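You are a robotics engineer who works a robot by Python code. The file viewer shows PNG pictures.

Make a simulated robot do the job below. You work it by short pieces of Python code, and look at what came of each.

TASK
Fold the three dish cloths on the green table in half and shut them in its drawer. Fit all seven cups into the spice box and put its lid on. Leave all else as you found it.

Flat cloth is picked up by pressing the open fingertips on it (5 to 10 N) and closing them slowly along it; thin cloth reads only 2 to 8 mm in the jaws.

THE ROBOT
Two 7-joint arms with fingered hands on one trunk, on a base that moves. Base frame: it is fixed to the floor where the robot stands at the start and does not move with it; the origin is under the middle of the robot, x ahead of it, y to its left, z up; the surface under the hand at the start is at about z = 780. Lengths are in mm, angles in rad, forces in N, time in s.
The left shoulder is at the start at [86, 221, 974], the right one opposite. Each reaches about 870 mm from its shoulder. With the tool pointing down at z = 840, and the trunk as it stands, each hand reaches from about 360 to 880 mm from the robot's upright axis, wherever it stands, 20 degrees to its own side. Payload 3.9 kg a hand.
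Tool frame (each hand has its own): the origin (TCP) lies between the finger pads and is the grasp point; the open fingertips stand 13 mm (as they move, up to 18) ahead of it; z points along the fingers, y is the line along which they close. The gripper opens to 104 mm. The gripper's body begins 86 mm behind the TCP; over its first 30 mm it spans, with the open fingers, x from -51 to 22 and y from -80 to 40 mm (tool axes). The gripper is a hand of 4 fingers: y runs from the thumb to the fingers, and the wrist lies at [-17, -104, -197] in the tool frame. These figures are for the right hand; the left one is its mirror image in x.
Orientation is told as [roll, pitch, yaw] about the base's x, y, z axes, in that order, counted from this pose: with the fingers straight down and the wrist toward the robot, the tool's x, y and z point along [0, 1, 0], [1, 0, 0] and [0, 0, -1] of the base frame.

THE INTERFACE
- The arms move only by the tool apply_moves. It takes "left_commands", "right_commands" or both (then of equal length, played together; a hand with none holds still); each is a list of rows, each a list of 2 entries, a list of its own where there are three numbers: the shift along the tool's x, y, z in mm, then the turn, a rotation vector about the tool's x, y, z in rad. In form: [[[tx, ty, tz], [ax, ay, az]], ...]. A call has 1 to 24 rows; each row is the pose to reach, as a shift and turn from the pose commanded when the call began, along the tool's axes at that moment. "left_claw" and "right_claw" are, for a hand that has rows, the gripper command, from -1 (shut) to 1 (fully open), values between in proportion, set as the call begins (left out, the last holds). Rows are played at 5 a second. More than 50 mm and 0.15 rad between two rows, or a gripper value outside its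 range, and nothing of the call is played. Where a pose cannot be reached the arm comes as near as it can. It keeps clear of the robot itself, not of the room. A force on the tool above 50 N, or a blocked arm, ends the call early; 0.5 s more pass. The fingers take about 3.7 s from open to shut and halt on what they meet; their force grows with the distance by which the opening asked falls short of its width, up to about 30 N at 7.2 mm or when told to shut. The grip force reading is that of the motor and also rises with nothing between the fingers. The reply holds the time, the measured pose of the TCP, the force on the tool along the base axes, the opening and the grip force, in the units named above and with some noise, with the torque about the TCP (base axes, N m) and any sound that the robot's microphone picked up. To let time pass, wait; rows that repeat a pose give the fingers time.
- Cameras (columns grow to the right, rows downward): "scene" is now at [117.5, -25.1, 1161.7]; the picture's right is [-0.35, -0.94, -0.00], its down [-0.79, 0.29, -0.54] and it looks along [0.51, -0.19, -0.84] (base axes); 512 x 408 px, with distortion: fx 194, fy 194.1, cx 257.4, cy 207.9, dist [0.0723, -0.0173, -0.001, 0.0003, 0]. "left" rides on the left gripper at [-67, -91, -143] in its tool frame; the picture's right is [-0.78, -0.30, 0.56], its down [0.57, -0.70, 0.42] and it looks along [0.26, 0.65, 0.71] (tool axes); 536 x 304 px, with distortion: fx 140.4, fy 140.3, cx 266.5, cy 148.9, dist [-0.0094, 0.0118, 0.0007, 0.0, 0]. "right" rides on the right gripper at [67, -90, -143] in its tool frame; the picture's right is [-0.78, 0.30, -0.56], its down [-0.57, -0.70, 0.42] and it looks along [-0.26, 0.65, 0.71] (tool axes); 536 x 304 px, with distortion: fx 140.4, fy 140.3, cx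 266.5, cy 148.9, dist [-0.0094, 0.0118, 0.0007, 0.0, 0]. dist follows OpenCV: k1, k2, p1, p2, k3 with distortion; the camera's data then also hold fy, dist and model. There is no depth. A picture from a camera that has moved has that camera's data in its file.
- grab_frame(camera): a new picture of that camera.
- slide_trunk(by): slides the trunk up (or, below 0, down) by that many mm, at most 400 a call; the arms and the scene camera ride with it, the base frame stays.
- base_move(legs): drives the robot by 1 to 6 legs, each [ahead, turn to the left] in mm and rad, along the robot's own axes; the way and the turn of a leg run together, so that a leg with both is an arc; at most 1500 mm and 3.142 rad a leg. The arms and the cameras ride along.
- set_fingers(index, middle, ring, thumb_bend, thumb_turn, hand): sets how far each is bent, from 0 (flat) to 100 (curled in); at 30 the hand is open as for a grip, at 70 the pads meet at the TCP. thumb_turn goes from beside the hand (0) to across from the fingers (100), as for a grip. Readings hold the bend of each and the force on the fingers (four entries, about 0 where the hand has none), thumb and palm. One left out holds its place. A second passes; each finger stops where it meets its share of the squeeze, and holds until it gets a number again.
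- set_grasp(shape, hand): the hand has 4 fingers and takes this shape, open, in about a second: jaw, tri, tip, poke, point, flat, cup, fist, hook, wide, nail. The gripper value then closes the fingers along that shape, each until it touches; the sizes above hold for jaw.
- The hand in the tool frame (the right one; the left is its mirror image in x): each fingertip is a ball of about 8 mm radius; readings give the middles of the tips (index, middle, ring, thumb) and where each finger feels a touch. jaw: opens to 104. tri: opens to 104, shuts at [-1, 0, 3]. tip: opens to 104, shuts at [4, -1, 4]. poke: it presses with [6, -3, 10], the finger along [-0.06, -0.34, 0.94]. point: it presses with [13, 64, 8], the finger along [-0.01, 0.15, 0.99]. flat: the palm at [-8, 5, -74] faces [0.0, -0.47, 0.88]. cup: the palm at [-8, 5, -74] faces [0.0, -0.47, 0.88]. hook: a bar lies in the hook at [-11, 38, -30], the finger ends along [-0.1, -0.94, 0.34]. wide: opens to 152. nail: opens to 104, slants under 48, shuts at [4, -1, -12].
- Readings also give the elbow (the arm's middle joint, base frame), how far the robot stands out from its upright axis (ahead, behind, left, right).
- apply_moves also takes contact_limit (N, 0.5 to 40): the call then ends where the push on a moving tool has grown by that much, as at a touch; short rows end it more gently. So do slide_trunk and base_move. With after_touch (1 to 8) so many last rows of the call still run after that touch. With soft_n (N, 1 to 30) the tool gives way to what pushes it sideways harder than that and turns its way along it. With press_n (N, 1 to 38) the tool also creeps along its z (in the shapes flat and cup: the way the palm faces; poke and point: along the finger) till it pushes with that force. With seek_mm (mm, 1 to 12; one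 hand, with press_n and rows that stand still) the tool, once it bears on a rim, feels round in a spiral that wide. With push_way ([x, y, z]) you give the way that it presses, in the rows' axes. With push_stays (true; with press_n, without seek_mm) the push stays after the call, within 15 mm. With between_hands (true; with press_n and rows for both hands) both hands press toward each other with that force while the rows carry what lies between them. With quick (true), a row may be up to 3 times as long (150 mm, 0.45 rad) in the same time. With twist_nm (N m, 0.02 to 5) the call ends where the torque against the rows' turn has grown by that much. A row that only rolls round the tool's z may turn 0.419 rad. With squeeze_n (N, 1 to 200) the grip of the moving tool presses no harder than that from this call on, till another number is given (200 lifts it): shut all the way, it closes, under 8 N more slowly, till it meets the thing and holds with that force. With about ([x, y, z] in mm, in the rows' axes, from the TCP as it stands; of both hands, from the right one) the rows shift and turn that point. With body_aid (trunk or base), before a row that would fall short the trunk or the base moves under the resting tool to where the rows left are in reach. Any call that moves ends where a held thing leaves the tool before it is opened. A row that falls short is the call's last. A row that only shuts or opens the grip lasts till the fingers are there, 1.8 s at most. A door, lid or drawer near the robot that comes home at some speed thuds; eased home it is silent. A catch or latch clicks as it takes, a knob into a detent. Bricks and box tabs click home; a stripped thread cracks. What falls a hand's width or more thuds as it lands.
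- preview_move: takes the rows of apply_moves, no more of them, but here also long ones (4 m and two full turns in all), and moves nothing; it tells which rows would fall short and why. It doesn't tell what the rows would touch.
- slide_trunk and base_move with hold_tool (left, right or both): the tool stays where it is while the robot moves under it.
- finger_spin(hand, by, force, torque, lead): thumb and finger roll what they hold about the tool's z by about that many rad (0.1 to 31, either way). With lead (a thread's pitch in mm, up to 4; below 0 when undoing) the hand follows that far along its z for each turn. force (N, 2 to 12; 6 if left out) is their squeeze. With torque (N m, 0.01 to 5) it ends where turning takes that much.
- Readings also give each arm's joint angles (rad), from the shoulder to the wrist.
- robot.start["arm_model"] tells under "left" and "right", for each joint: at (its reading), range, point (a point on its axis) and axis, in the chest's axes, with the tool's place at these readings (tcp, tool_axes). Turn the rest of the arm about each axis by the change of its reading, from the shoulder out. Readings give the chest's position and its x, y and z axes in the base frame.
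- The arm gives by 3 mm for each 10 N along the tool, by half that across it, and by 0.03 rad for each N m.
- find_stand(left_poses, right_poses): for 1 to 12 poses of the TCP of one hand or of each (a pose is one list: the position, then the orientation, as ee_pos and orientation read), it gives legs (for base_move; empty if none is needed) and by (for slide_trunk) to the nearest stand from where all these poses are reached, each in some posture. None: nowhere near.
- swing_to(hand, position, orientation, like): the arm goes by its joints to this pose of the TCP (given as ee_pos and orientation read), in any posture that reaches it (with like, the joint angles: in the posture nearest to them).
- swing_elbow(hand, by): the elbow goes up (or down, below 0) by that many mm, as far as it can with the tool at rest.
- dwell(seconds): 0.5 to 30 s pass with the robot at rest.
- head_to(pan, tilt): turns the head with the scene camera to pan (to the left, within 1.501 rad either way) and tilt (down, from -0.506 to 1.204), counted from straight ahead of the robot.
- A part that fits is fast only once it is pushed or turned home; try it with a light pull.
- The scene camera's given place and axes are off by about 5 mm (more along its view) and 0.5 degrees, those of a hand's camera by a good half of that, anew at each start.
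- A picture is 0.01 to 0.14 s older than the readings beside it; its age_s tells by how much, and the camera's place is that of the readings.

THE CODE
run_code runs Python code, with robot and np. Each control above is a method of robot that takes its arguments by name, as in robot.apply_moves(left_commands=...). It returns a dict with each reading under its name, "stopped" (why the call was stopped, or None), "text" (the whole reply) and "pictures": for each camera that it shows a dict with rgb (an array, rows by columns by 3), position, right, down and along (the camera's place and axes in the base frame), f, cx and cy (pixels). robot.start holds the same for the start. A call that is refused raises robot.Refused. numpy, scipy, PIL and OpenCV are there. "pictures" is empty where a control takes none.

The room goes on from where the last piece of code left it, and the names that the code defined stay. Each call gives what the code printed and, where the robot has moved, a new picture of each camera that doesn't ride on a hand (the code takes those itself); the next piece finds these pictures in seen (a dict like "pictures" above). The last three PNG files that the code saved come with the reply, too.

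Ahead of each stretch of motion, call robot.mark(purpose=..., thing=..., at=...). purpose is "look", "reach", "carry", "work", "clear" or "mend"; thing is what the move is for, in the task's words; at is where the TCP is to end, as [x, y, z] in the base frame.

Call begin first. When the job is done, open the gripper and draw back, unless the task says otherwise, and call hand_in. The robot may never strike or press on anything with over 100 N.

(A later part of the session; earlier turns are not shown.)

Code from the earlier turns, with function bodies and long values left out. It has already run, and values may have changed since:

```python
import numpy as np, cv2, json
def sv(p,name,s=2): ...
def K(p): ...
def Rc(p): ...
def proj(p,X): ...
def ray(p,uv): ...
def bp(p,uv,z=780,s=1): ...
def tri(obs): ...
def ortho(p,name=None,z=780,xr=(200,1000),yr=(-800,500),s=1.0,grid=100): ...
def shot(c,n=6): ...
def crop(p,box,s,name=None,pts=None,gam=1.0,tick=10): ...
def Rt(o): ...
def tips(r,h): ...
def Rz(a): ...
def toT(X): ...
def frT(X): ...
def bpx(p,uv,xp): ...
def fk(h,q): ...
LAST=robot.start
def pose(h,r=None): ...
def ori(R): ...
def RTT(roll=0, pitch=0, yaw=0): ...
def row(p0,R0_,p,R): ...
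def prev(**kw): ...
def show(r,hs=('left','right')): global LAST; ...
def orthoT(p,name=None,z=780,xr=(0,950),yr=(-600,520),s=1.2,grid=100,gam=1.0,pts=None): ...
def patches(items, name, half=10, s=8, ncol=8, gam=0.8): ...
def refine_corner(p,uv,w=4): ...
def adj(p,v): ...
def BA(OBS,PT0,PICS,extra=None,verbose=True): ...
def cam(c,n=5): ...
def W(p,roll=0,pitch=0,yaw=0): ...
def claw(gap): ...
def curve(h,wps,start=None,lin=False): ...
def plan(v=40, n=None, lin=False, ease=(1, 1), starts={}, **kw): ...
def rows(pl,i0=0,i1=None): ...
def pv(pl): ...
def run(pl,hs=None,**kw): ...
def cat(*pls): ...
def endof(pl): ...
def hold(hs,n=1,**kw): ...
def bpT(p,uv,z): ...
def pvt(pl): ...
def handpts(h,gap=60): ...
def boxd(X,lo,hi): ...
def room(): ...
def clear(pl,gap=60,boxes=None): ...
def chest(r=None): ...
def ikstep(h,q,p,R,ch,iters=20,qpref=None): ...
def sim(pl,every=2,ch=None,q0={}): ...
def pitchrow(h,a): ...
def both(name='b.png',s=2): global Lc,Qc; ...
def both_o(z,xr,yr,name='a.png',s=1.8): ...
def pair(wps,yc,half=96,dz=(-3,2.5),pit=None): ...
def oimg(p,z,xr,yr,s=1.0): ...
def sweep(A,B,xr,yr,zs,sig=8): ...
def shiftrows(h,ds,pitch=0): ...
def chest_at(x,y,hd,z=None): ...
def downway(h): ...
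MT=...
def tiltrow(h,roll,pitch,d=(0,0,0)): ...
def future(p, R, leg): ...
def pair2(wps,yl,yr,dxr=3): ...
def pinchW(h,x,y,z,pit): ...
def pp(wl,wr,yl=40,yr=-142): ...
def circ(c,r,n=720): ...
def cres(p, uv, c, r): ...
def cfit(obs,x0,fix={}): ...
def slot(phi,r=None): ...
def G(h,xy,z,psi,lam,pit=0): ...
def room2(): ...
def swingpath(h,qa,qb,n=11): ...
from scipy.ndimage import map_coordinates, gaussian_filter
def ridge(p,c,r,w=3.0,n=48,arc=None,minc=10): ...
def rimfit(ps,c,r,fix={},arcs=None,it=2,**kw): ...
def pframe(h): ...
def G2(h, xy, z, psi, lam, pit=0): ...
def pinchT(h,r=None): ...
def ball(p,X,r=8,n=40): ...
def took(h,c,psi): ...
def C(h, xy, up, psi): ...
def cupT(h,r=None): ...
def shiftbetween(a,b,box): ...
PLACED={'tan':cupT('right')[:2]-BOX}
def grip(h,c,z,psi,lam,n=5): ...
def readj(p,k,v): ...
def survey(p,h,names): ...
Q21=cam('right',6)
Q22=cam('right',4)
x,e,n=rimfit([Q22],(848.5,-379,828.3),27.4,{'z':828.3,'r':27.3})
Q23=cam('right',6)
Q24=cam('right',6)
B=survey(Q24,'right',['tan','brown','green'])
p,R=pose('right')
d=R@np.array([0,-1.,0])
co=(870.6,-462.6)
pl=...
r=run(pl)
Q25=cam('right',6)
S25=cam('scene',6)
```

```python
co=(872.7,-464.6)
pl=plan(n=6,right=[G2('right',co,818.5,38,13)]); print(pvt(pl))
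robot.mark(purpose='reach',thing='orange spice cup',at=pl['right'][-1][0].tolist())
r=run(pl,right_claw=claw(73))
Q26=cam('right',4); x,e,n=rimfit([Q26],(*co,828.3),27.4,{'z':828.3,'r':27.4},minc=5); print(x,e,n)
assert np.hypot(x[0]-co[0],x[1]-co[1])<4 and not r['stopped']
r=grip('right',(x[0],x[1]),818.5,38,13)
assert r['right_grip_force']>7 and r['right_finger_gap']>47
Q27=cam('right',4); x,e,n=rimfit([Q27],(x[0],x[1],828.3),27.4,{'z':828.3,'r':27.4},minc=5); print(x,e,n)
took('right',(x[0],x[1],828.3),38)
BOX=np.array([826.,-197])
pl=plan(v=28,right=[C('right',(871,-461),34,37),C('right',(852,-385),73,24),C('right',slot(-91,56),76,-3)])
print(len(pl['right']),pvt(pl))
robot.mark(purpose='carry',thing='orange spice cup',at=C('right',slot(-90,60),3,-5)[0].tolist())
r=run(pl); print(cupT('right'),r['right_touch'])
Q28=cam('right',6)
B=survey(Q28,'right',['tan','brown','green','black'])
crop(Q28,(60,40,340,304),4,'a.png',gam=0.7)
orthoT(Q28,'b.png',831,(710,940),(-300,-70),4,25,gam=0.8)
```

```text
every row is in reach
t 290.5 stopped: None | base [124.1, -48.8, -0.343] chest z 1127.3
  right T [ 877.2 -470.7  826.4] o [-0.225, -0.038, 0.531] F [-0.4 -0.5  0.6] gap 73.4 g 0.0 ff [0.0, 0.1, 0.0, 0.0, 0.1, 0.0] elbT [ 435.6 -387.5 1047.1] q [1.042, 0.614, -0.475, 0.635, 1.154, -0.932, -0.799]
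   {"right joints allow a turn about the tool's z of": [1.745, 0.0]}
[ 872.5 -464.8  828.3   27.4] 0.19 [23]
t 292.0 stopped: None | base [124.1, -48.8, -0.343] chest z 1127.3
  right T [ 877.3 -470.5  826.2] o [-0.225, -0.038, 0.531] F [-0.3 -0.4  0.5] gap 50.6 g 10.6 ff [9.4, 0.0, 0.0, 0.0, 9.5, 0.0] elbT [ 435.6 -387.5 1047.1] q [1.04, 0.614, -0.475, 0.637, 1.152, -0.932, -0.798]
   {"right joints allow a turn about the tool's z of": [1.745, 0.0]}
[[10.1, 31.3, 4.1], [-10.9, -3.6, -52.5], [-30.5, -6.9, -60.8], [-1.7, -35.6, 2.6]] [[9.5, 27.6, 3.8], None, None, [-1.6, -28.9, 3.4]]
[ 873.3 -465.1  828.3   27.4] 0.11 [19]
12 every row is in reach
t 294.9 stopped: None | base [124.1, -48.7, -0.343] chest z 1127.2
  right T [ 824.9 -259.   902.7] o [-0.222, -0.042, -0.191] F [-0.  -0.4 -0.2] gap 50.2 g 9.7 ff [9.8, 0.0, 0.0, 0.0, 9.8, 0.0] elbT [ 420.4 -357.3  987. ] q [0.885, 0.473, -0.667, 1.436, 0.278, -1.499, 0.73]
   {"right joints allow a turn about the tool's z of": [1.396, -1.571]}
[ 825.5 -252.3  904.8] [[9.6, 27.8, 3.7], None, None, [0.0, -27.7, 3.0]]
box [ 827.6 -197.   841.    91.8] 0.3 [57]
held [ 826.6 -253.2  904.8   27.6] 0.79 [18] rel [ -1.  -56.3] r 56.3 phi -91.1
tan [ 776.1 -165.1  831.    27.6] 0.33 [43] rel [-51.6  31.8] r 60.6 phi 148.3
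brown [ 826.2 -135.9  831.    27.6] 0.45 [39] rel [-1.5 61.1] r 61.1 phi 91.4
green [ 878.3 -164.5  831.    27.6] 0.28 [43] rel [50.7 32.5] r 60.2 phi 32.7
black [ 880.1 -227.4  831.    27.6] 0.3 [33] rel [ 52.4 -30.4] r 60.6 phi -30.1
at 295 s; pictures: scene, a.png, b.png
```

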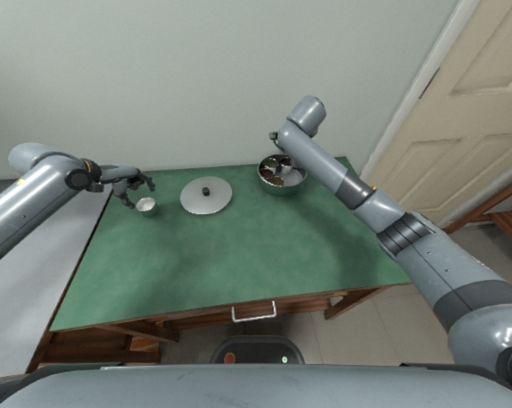

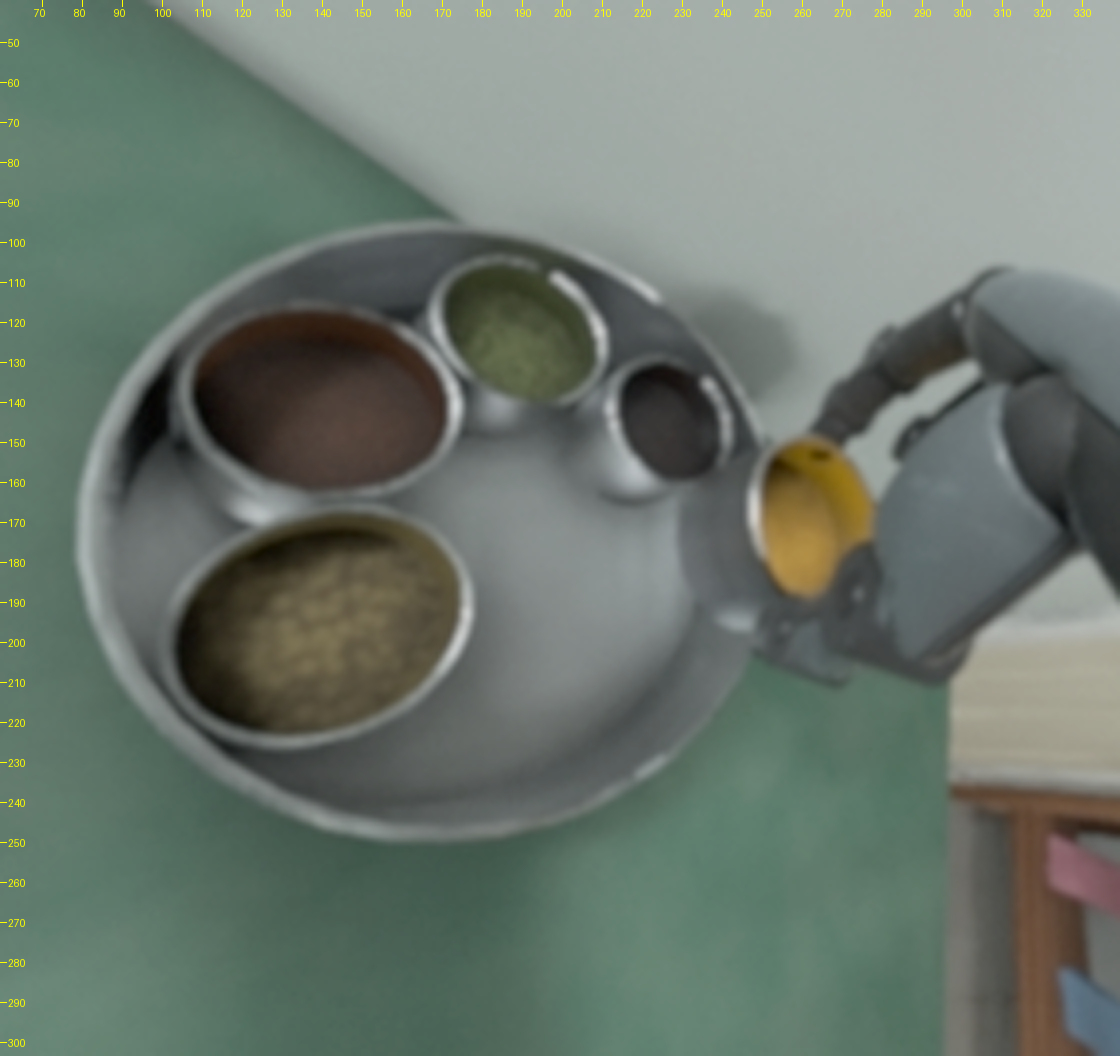

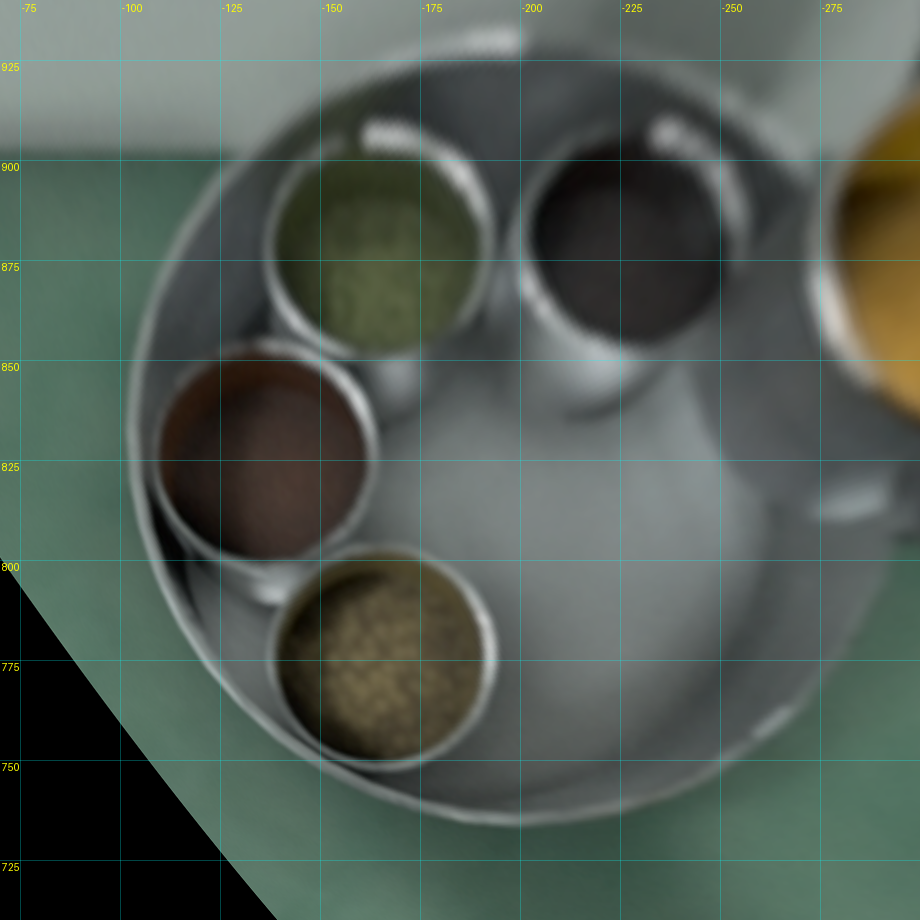

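```python
PLACED.update(tan=np.array([-51.6,31.8]),brown=np.array([-1.5,61.1]),green=np.array([50.7,32.5]),black=np.array([52.4,-30.4]))
BOX=B.copy()
pl=plan(v=20,ease=(1,0),right=[C('right',slot(-90.5,57),52,-4),C('right',slot(-89.5,58.8),22,-5)]); r=run(pl)
pl={'right':[C('right',slot(ph,rr),u,-5) for ph,rr,u in [(-89.2,59.4,17),(-88.8,59.8,13),(-88.5,60.1,9),(-88.3,60.2,6),(-88.3,60.2,4),(-88.3,60.2,2.5),(-88.3,60.2,1),(-88.3,60.2,-.5),(-88.3,60.2,-2)]]}
r=run(pl,contact_limit=2.5); print(cupT('right'),r['right_touch'],MT(r))
Q29=cam('right',6); B=survey(Q29,'right',['tan','brown','green','black'])
crop(Q29,(50,20,340,304),4,'a.png',gam=0.7)
```

```text
t 296.3 stopped: None | base [124.1, -48.8, -0.343] chest z 1127.8
  right T [ 827.5 -262.2  847.5] o [-0.229, -0.038, -0.212] F [-0.8 -0.7 -0.3] gap 50.6 g 9.7 ff [9.7, 0.0, 0.1, 0.1, 9.7, 0.0] elbT [ 412.5 -353.9  973.1] q [0.838, 0.456, -0.728, 1.358, 0.234, -1.398, 0.791]
   {"right joints allow a turn about the tool's z of": [1.222, -1.571]}
t 298.6 stopped: stopped in row 9 (right hand): the force on the tool changed by as much as was asked; the commanded pose now lies on the row's line, as far along as the tool got | base [124.1, -48.8, -0.343] chest z 1127.7
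  right T [ 828.7 -263.5  828.1] o [-0.22, -0.038, -0.227] F [-0.5 -0.6  1.6] gap 50.6 g 10.0 ff [10.5, 0.0, 0.0, 0.1, 10.2, 0.0] elbT [ 409.5 -350.6  968. ] q [0.822, 0.44, -0.738, 1.318, 0.216, -1.36, 0.813]
   {"right joints allow a turn about the tool's z of": [1.222, -1.571], 'stopped in row 9 (right hand)': "the force on the tool changed by as much as was asked; the commanded pose now lies on the row's line, as far along as the tool got"}
[ 829.5 -256.8  830.2] [[8.7, 28.1, 4.2], None, None, [0.4, -28.4, 2.7]] {'left': [0.02, -0.01, 0.01], 'right': [0.07, 0.01, 0.02]}
box [ 827.7 -198.3  841.    92.3] 0.35 [27]
held [ 830.7 -257.5  830.2   27.6] 0.15 [24] rel [  3.  -59.2] r 59.3 phi -87.1
tan [ 776.1 -165.4  831.    27.6] 0.72 [36] rel [-51.5  32.9] r 61.2 phi 147.4
brown [ 826.  -136.9  831.    27.6] 0.75 [42] rel [-1.7 61.4] r 61.4 phi 91.5
green [ 877.7 -165.   831.    27.6] 0.25 [44] rel [50.1 33.4] r 60.2 phi 33.7
black [ 880.6 -224.4  831.    27.6] 0.26 [43] rel [ 53.  -26.1] r 59.1 phi -26.3
at 299 s; pictures: scene, a.png
```

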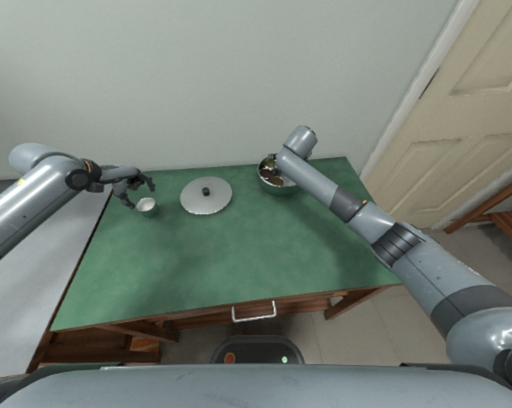

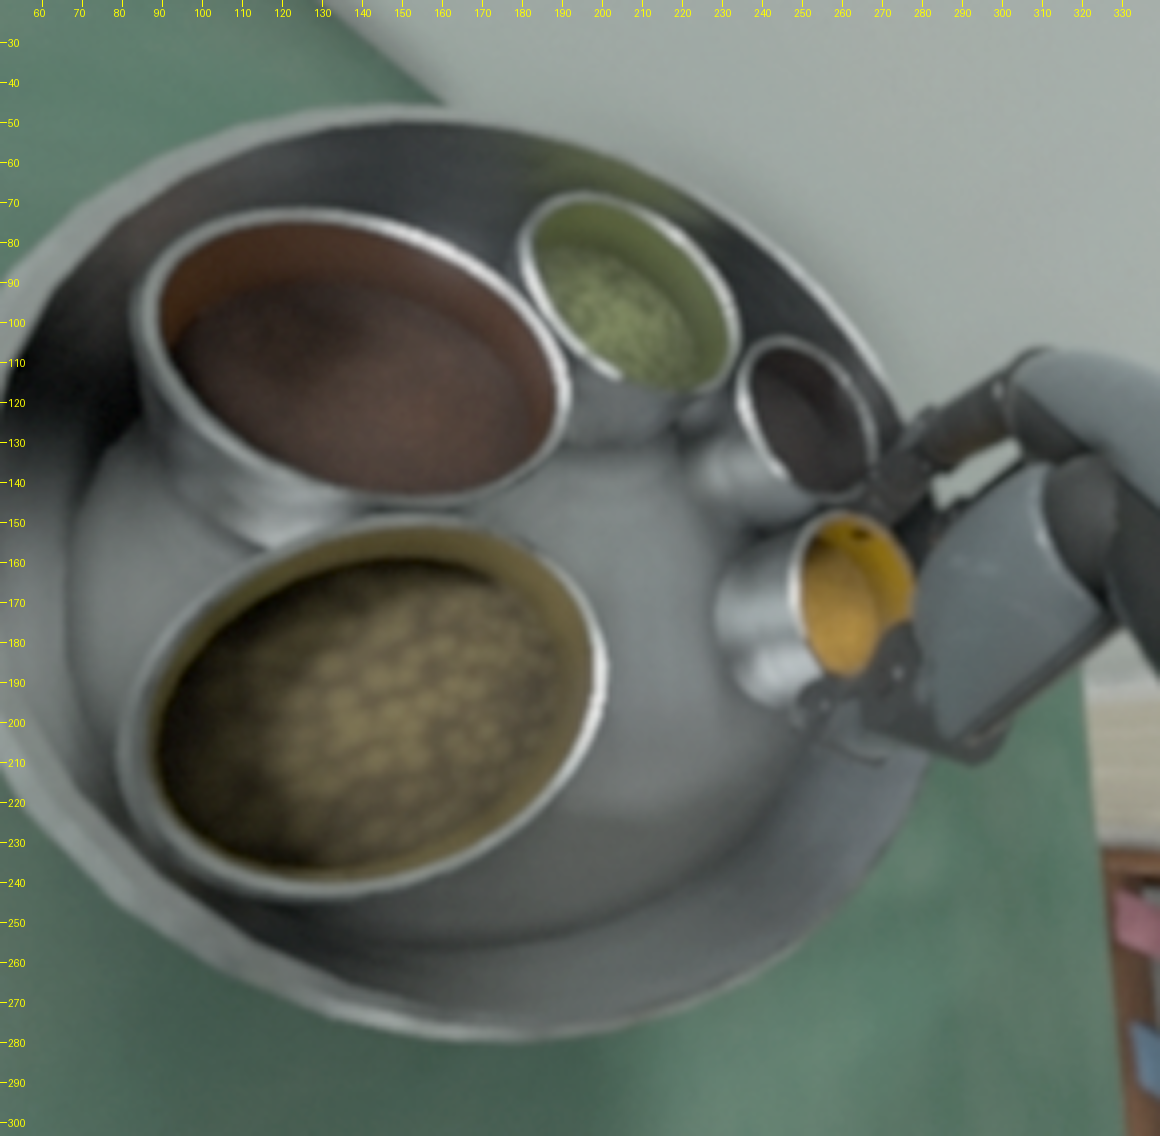

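```python
PLACED.update(tan=np.array([-51.5,32.4]),brown=np.array([-1.6,61.2]),green=np.array([50.4,33]),black=np.array([53.5,-26.5]),orange=np.array([3,-60.]))
def camat(h,ref,refpose,P):
    q=dict(ref); p0,R0=refpose; p,R=P; M=R@R0.T
    q['position']=p+M@(ref['position']-p0)
    for k in('right','down','along'): q[k]=M@ref[k]
    return q
RP=pose('right')
for xy,z,ps,lam in [((790,-400),900,60,10),((790,-400),900,75,10),((780,-420),890,65,0),((800,-420),900,70,15),((760,-410),880,60,5)]:
    P=G2('right',xy,z,ps,lam); q=camat('right',Q29,RP,P); u=proj(q,frT(circ((826,-194,840),96,36)))
    qq,e,pts=ikstep('right',np.array(LAST['right_joint angles']),*P,chest(),60)
    print(xy,z,ps,lam,toT(q['position']).round(),u.min(0).round(),u.max(0).round(),qq.round(2),round(e))
```

```text
(790, -400) 900 60 10 [ 669. -425. 1029.] [187.  41.] [268. 124.] [ 0.8  0.9 -0.5  1.3  1.4 -1.2 -0.8] 0
(790, -400) 900 75 10 [ 680. -456. 1029.] [217.  61.] [282. 135.] [ 0.9  0.9 -0.5  1.1  1.6 -1.4 -1.1] 0
(780, -420) 890 65 0 [ 683. -466. 1033.] [207.  54.] [282. 120.] [ 1.   0.8 -0.5  1.   1.6 -1.4 -1. ] 0
(800, -420) 900 70 15 [ 675. -462. 1021.] [204.  38.] [273. 120.] [ 0.9  0.9 -0.5  1.2  1.6 -1.2 -1.1] 0
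(760, -410) 880 60 5 [ 649. -441. 1017.] [209.  45.] [283. 119.] [ 0.8  0.9 -0.4  1.4  1.5 -1.3 -0.8] 0
at 299 s; pictures: none, as the robot has not moved
```

```python
p,R=pose('right'); d=R@np.array([0,-1.,0])
robot.mark(purpose='clear',thing='orange spice cup',at=(p+[0,0,50]).tolist())
r=run({'right':[(p+d*.5,R),(p+d+[0,0,1],R),(p+d+[0,0,2],R)]},right_claw=claw(58))
cw=(719.9,286.3)
pa=plan(v=32,right=[(p+d+[0,0,30],R),G2('right',(820,-300),882,10,12),G2('right',(785,-405),895,58,10)])
n=len(pa['right'])
pb=plan(n=n,left=[G2('left',cw,848,-35,-4),G2('left',cw,819,-35,-4)])
pl={**pa,**pb}; print(n,pvt(pl))
robot.mark(purpose='reach',thing='white spice cup',at=pl['left'][-1][0].tolist())
r=run(pl,left_claw=claw(73))
Q30=cam('right',6); L30=cam('left',6); S30=cam('scene',6)
m=toT(pose('left')[0]+pose('left')[1]@pframe('left')[0]); print('pinch',m)
crop(L30,(220,120,340,240),8,'a.png',gam=0.9,pts=frT(circ((*cw,822.3),28.6,30)))
crop(Q30,(165,20,295,140),8,'b.png',gam=0.8)
```

```text
t 300.1 stopped: None | base [124.1, -48.8, -0.343] chest z 1127.8
  right T [ 827.2 -263.4  830.2] o [-0.22, -0.037, -0.227] F [ 0.2 -0.4  0.3] gap 59.4 g 0.1 ff [0.0, 0.0, 0.1, 0.1, 0.0, 0.1] elbT [ 408.8 -351.5  967.1] q [0.819, 0.443, -0.735, 1.332, 0.216, -1.368, 0.813]
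   {"right joints allow a turn about the tool's z of": [1.222, -1.571]}
14 every row is in reach
t 303.4 stopped: None | base [124.1, -48.7, -0.343] chest z 1127.8
  right T [ 791.9 -409.4  903. ] o [-0.173, -0.028, 0.876] F [-0.7  0.4  0.5] gap 59.4 g 0.1 ff [0.0, 0.1, 0.1, 0.1, 0.0, 0.0] elbT [ 364.2 -457.2 1023. ] q [0.773, 0.855, -0.347, 1.349, 1.325, -1.274, -0.756]
  left T [723.7 289.9 819. ] o [-0.07, 0.0, -0.473] F [-0.4 -0.2  0.2] gap 74.7 g 0.0 ff [0.0, 0.0, 0.0, 0.1, 0.1, 0.0] elbT [ 301.9  447.5 1007.1] q [0.051, 1.148, -0.131, 1.904, 1.201, -0.988, 0.026]
   {"left joints allow a turn about the tool's z of": [2.967, -2.793], "right joints allow a turn about the tool's z of": [3.316, -0.698]}
pinch [720.3 286.1 815.6]
at 303 s; pictures: scene, a.png, b.png
```

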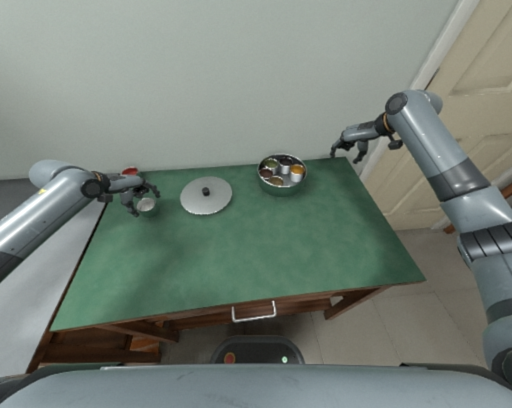

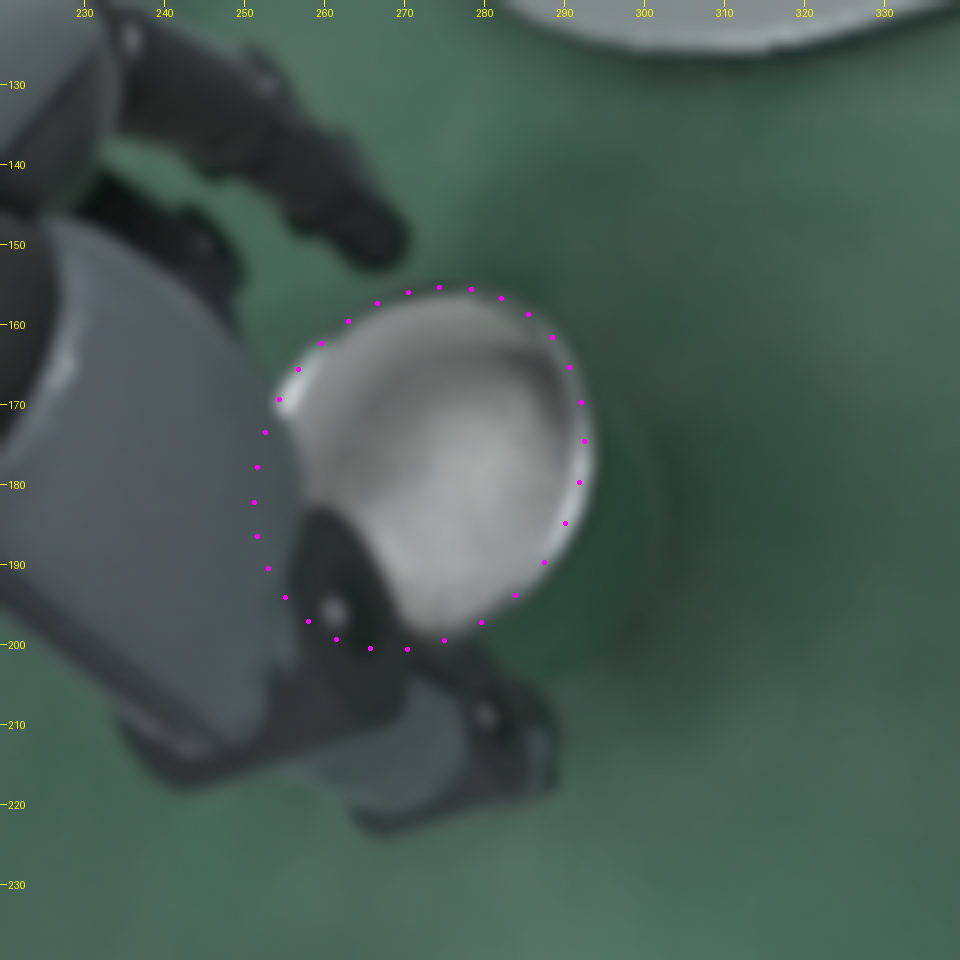

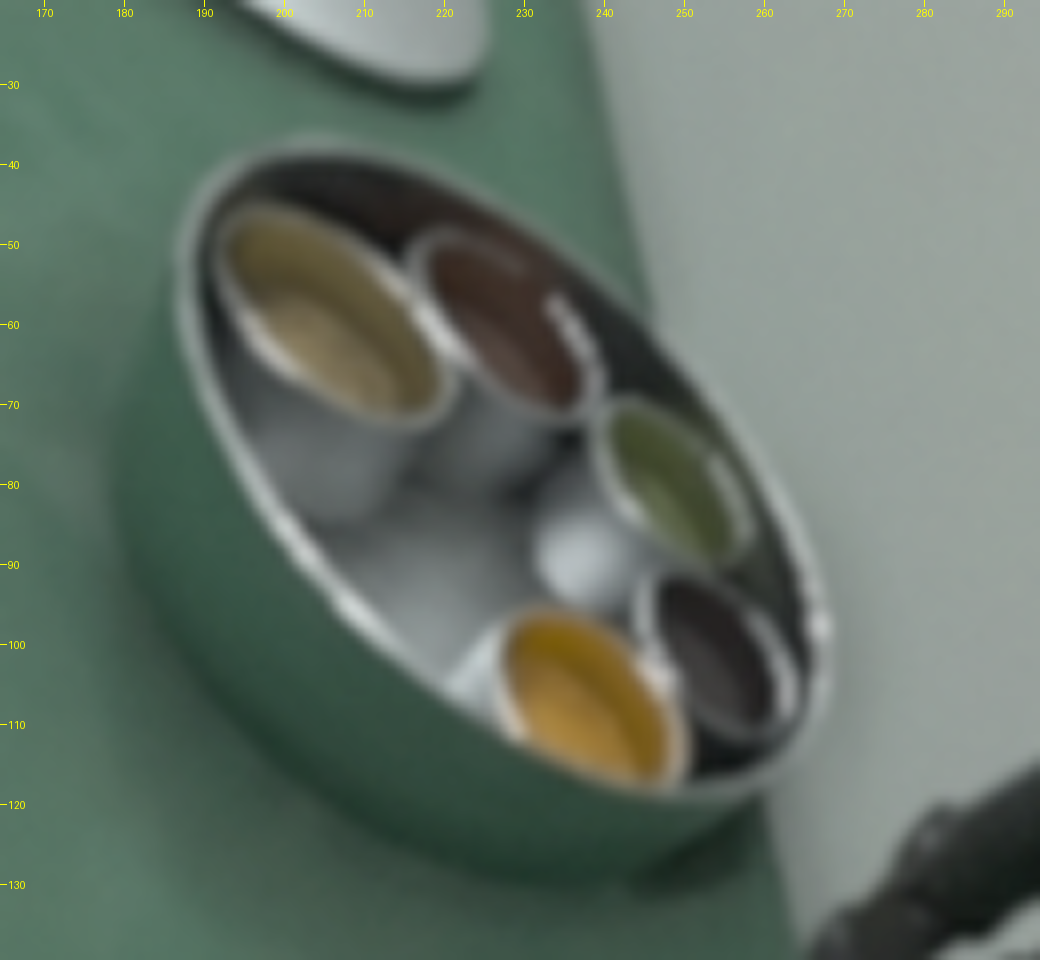

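```python
r=grip('left',(718.6,284.6),819.5,-35,-4)
assert r['left_grip_force']>7 and r['left_finger_gap']>47
def edgefit(p,c,r,z,arc=None,sign=1,w=3,n=72,ch=2,thr=12):
    # outer edge: strongest bright-to-dark step going outward
    g=p['rgb'][...,ch].astype(float); x=np.array([c[0],c[1],z,r],float)
    for it in range(2):
        out=[]
        for a in np.linspace(0,360,n,endpoint=False):
            if arc and not any((a-lo)%360<=(hi-lo)%360 for lo,hi in arc): continue
            t=np.radians([a-1,a,a+1]); u=proj(p,frT(x[:3]+x[3]*np.c_[np.cos(t),np.sin(t),0*t])); uo=proj(p,frT(x[:3]+(x[3]+1)*np.array([np.cos(t[1]),np.sin(t[1]),0])))[0]
            if np.isnan(u).any(): continue
            tg=u[2]-u[0]; tg/=np.linalg.norm(tg); nr=np.array([tg[1],-tg[0]]); nr*=np.sign(nr@(uo-u[1])); s=np.arange(-w-1,w+1.01,.1); U=u[1]+s[:,None]*nr
            if U.min()<1 or U[:,0].max()>g.shape[1]-2 or U[:,1].max()>g.shape[0]-2: continue
            v=np.mean([map_coordinates(g,(U+k*tg)[:,::-1].T,order=3,mode='nearest') for k in(-.7,0,.7)],0)
            d=sign*(v[:-20]-v[20:]); i=int(np.argmax(d))
            if d[i]>thr and 0<i<len(d)-1: out.append(U[10+i])
        x,e=cfit([(p,np.array(out))],x,{'z':z})
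    return x,e,np.array(out)
L31=cam('left',4); x,e,o=edgefit(L31,(719.3,285.5),28.8,822.3,arc=[(170,20)]); print(x,e,len(o))
took('left',(x[0],x[1],822.3),-35)
BOX=np.array([827.,-193.5])
pl=plan(v=42,left=[C('left',(719,279),32,-35),C('left',(725,200),70,-39),C('left',(750,-40),84,-52),C('left',slot(-149.5,57),76,-60)])
print(len(pl['left']),pvt(pl))
robot.mark(purpose='carry',thing='white spice cup',at=C('left',slot(-149.5,60),3,-60)[0].tolist())
r=run(pl); print(cupT('left'),r['left_touch'])
L32=cam('left',6); Q32=cam('right',6); S32=cam('scene',6)
B=survey(L32,'left',['tan','brown','green','black','orange'])
c=cupT('left'); x,e,o=edgefit(L32,c,28.8,c[2],arc=[(150,0)]); print('held edge',x,e,len(o))
crop(L32,(180,110,380,304),5.5,'a.png',gam=0.8)
crop(Q32,(150,0,295,140),7,'b.png',gam=0.8)
```

```text
t 304.9 stopped: None | base [124.1, -48.8, -0.343] chest z 1127.7
  left T [721.7 287.9 818.5] o [-0.07, 0.0, -0.464] F [-0.2 -0.1  0.1] gap 50.4 g 10.0 ff [9.3, 0.0, 0.0, 0.0, 9.3, 0.0] elbT [ 299.9  447.2 1007.1] q [0.04, 1.147, -0.131, 1.916, 1.187, -0.986, 0.045]
   {"left joints allow a turn about the tool's z of": [2.967, -2.793]}
[[-9.6, 31.7, 3.0], [11.2, -2.8, -53.4], [29.2, -7.0, -61.2], [1.2, -36.4, 2.2]] [[-9.1, 26.0, 3.9], None, None, [1.8, -28.3, 2.8]]
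[720.5 285.3 822.3  28.8] 0.71 43
16 every row is in reach
t 308.6 stopped: None | base [124.1, -48.8, -0.343] chest z 1127.7
  left T [ 778.2 -221.   893.6] o [-0.073, 0.007, -0.902] F [-0.4  0.1 -0.4] gap 50.4 g 10.0 ff [9.4, 0.0, 0.1, 0.0, 9.4, 0.1] elbT [ 515.6  145.5 1031. ] q [1.145, 0.239, -0.86, 1.223, 0.939, -1.134, 0.26]
   {"left joints allow a turn about the tool's z of": [0.698, -1.571]}
[ 776.1 -222.9  897.4] [[-8.3, 25.7, 4.0], None, None, [0.8, -29.9, 2.9]]
box [ 827.7 -195.   835.    91.8] 0.21 [58]
held [ 775.6 -223.6  897.4   27.6] 0.39 [15] rel [-52.1 -28.5] r 59.4 phi -151.3
tan [ 774.5 -163.8  825.    27.6] 0.38 [33] rel [-53.3  31.2] r 61.8 phi 149.6
brown [ 824.5 -134.1  825.    27.6] 0.2 [39] rel [-3.3 60.9] r 61.0 phi 93.1
green [ 877.8 -161.8  825.    27.6] 0.13 [25] rel [50.  33.2] r 60.1 phi 33.6
black no fit
orange [ 835.  -252.7  825.    27.6] 0.28 [9] rel [  7.3 -57.6] r 58.1 phi -82.8
held edge [ 776.5 -222.2  897.4   29.8] 0.69 40
at 309 s; pictures: scene, a.png, b.png
```

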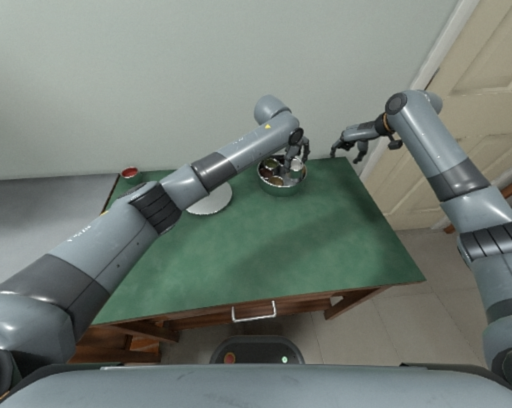

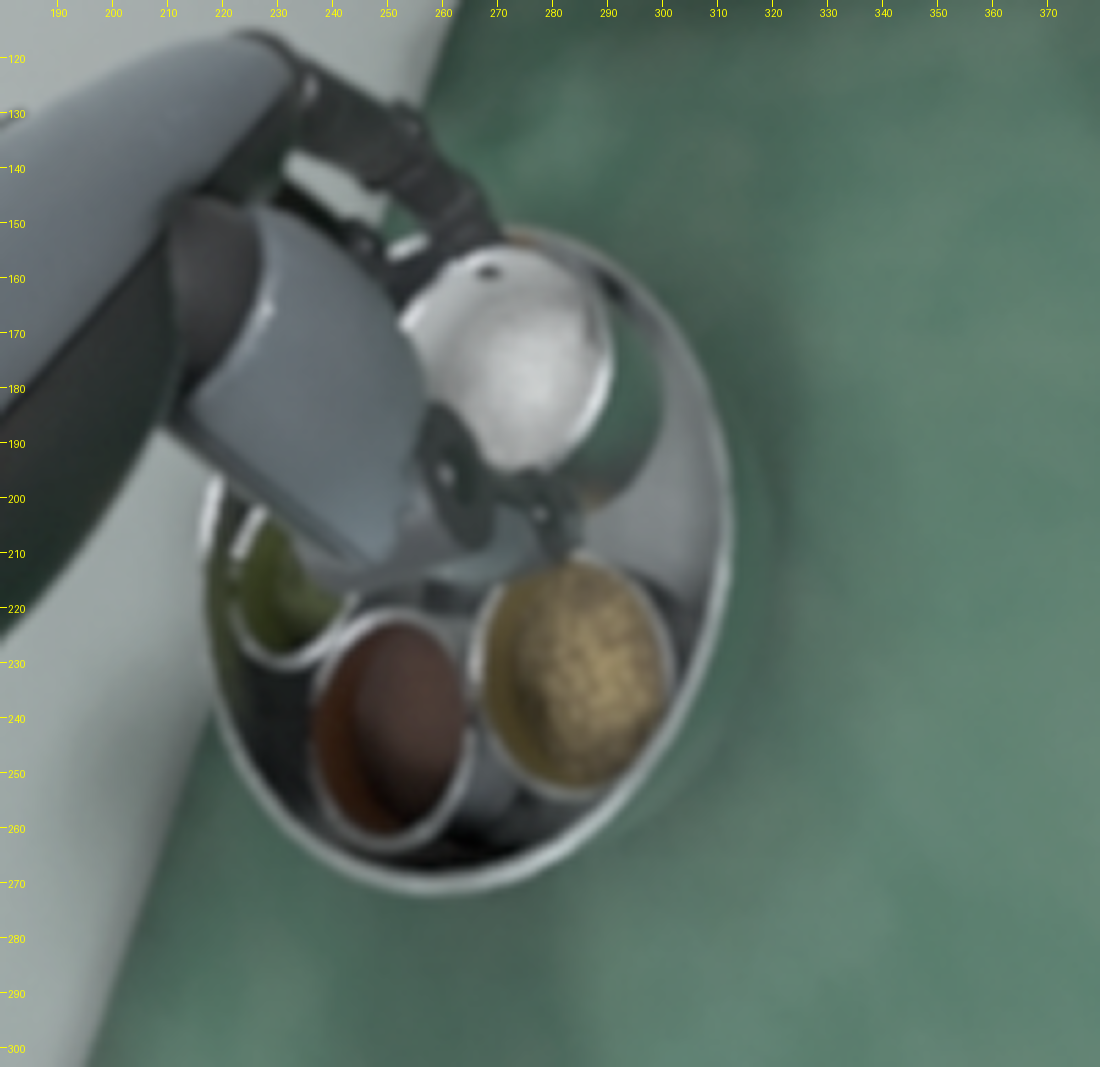

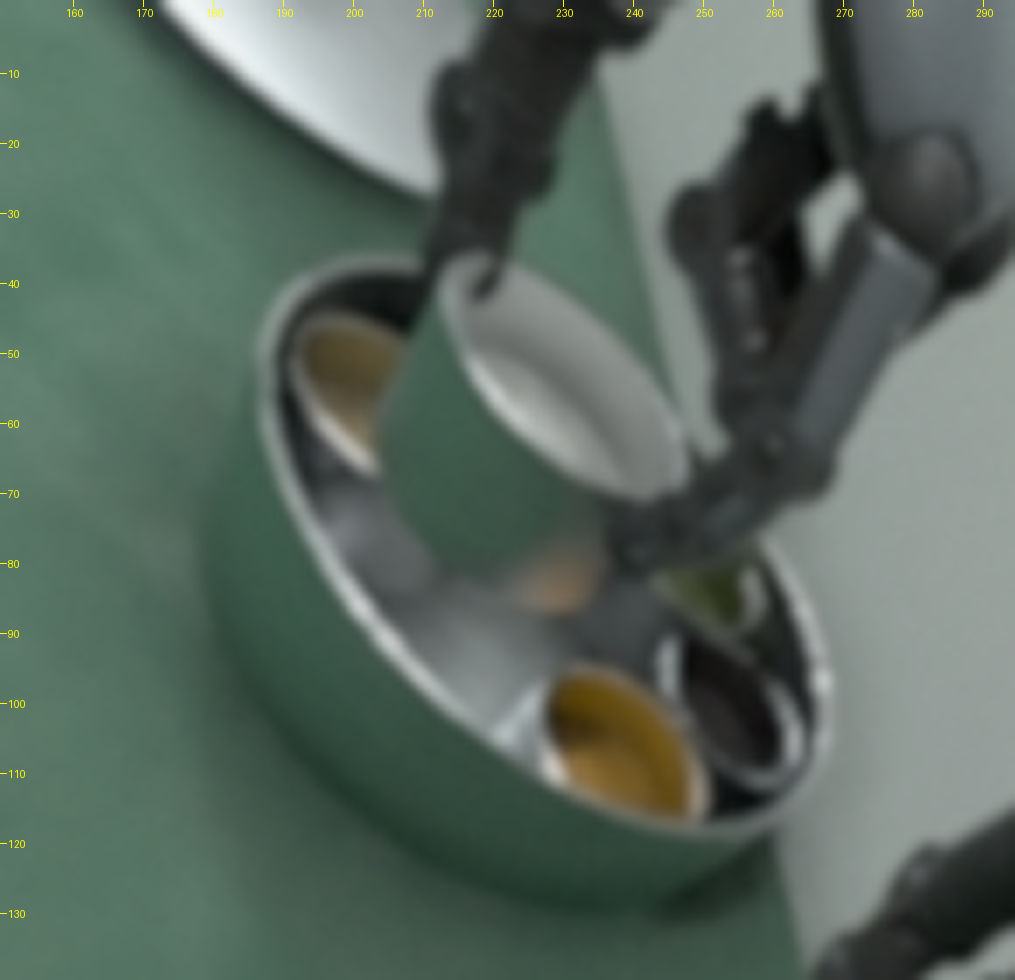

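```python
BOX=B.copy()
pl=plan(v=15,ease=(1,0),left=[C('left',slot(-148.3,57.5),58,-59),C('left',slot(-148.3,58),46,-58.5)]); r=run(pl)
pl={'left':[C('left',slot(-148.3,rr),u,-58.5) for rr,u in [(58.3,41),(58.6,36),(59,31),(59.4,26),(59.8,21),(60.2,17),(60.4,14)]]}
r=run(pl,contact_limit=2.5); print(cupT('left'),r['left_touch'],MT(r))
L33=cam('left',6); Q33=cam('right',6)
B=survey(L33,'left',['tan','brown','green','orange'])
crop(L33,(170,110,370,304),5.5,'a.png',gam=0.8)
crop(Q33,(165,20,295,140),8,'b.png',gam=0.8)
```

```text
t 309.6 stopped: None | base [124.1, -48.8, -0.343] chest z 1127.8
  left T [ 781.2 -223.7  864.2] o [-0.066, -0.005, -0.88] F [-0.3 -0.2 -0.3] gap 50.4 g 10.0 ff [9.4, 0.0, 0.0, 0.0, 9.4, 0.0] elbT [ 510.2  142.5 1018.8] q [1.11, 0.216, -0.888, 1.189, 0.888, -1.072, 0.276]
   {"left joints allow a turn about the tool's z of": [0.698, -1.396]}
t 311.5 stopped: None | base [124.1, -48.8, -0.343] chest z 1127.7
  left T [ 778.7 -224.6  832.6] o [-0.071, 0.002, -0.871] F [-0.2 -0.  -0.4] gap 50.4 g 10.0 ff [9.3, 0.0, 0.1, 0.1, 9.5, 0.0] elbT [ 503.5  139.2 1007.1] q [1.073, 0.192, -0.913, 1.148, 0.864, -1.021, 0.274]
   {"left joints allow a turn about the tool's z of": [0.698, -1.396]}
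[ 776.6 -226.5  836.4] [[-8.9, 25.4, 3.9], None, None, [0.3, -30.4, 2.8]] {'left': [0.02, -0.04, 0.01], 'right': [-0.05, 0.01, -0.02]}
box [ 826.1 -194.5  835.    91.1] 0.33 [55]
held [ 775.7 -228.   836.4   27.6] 0.52 [12] rel [-50.4 -33.4] r 60.5 phi -146.5
tan [ 773.3 -164.   825.    27.6] 0.51 [30] rel [-52.9  30.6] r 61.1 phi 150.0
brown [ 822.9 -134.   825.    27.6] 0.29 [41] rel [-3.2 60.5] r 60.6 phi 93.0
green [ 875.3 -161.8  825.    27.6] 0.59 [42] rel [49.1 32.7] r 59.1 phi 33.7
orange [ 830.5 -255.3  825.    27.6] 0.66 [10] rel [  4.3 -60.8] r 60.9 phi -85.9
at 311 s; pictures: scene, a.png, b.png
```

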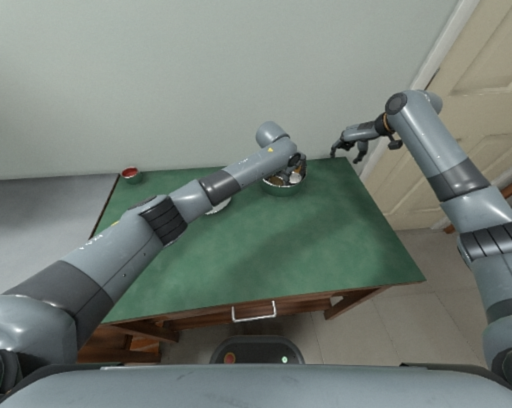

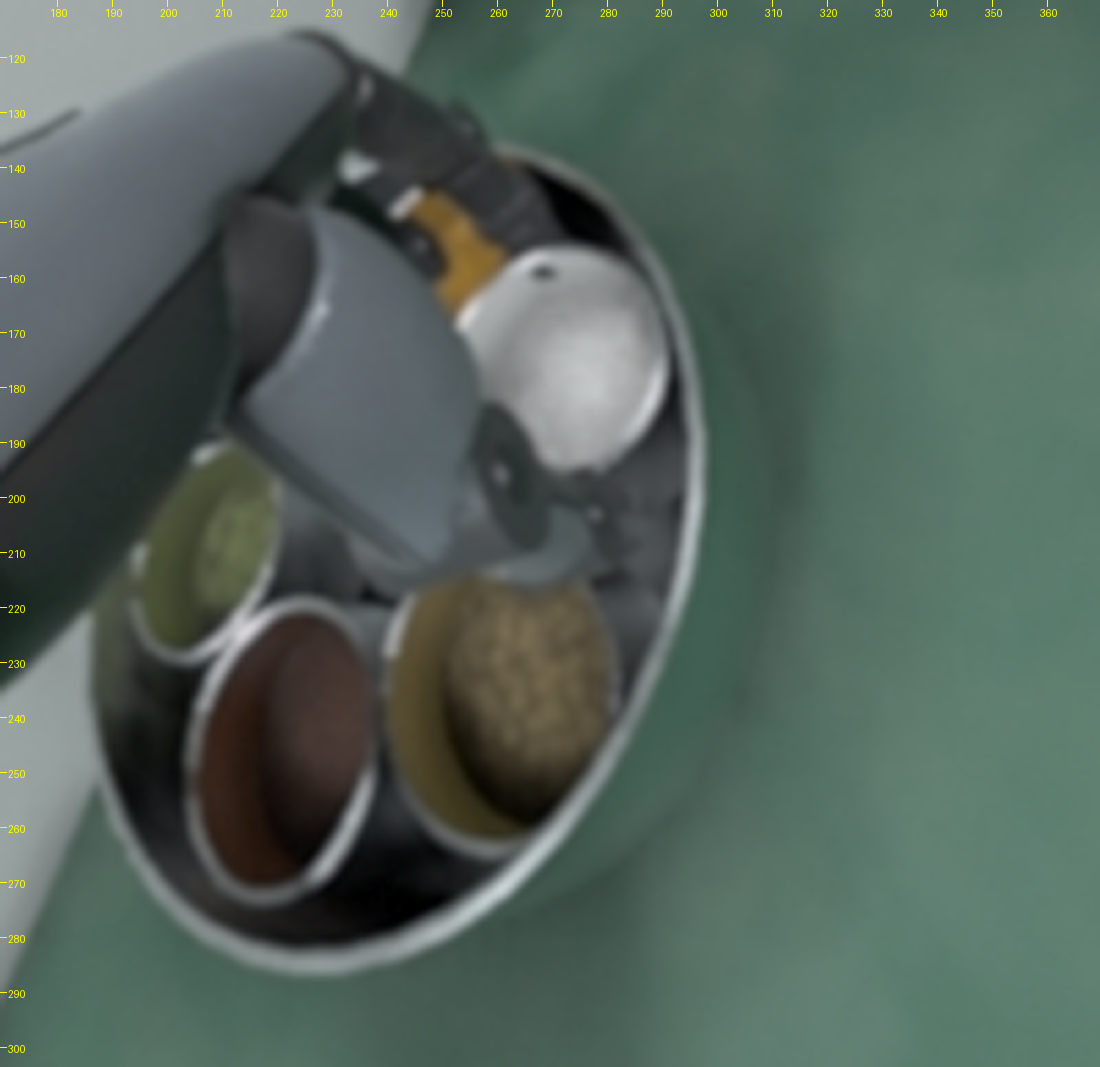

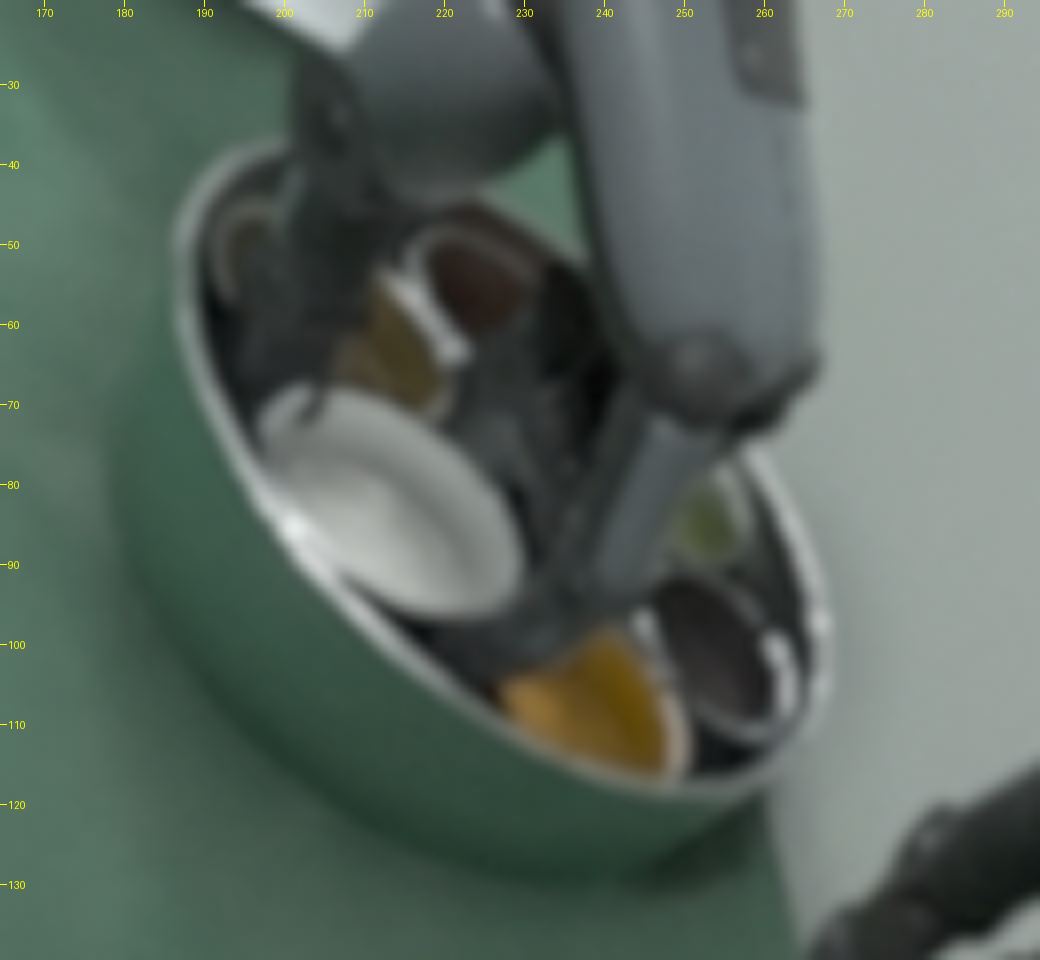

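```python
c=cupT('left')
pl={'left':[C('left',(c[0]-.3,c[1]),u,-58.5) for u in (11,8,6,4,2.5,1,-.5,-2)]}
r=run(pl,contact_limit=2.2); print(cupT('left'),r['left_touch'],MT(r))
L34=cam('left',6); Q34=cam('right',6)
B=survey(L34,'left',['tan','brown','green','orange'])
crop(L34,(170,110,370,304),5.5,'a.png',gam=0.8)
crop(Q34,(165,20,295,140),8,'b.png',gam=0.8)
```

```text
t 313.6 stopped: stopped in row 8 (left hand): the force on the tool changed by as much as was asked; the commanded pose now lies on the row's line, as far along as the tool got | base [124.1, -48.8, -0.343] chest z 1127.7
  left T [ 777.9 -224.   820.7] o [-0.071, 0.002, -0.871] F [0.  0.  0.8] gap 50.4 g 10.0 ff [9.6, 0.1, 0.1, 0.0, 9.6, 0.1] elbT [ 500.8  138.1 1003.1] q [1.061, 0.183, -0.922, 1.131, 0.857, -1.002, 0.267]
   {"left joints allow a turn about the tool's z of": [0.698, -1.222], 'stopped in row 8 (left hand)': "the force on the tool changed by as much as was asked; the commanded pose now lies on the row's line, as far along as the tool got"}
[ 775.8 -225.9  824.5] [[-9.1, 24.9, 4.3], None, None, [-0.4, -30.2, 3.3]] {'left': [0.05, -0.01, 0.01], 'right': [0.02, -0.03, -0.01]}
box [ 825.8 -194.1  835.    91. ] 0.26 [49]
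held [ 775.1 -227.9  824.5   27.6] 0.54 [19] rel [-50.7 -33.8] r 60.9 phi -146.3
tan [ 773.4 -163.7  825.    27.6] 0.54 [29] rel [-52.4  30.4] r 60.6 phi 149.9
brown [ 822.6 -133.9  825.    27.6] 0.28 [43] rel [-3.1 60.2] r 60.3 phi 93.0
green [ 875.7 -161.4  825.    27.6] 0.25 [29] rel [49.9 32.7] r 59.6 phi 33.2
orange [ 829.4 -255.2  825.    27.6] 0.08 [10] rel [  3.6 -61.1] r 61.2 phi -86.6
at 314 s; pictures: scene, a.png, b.png
```

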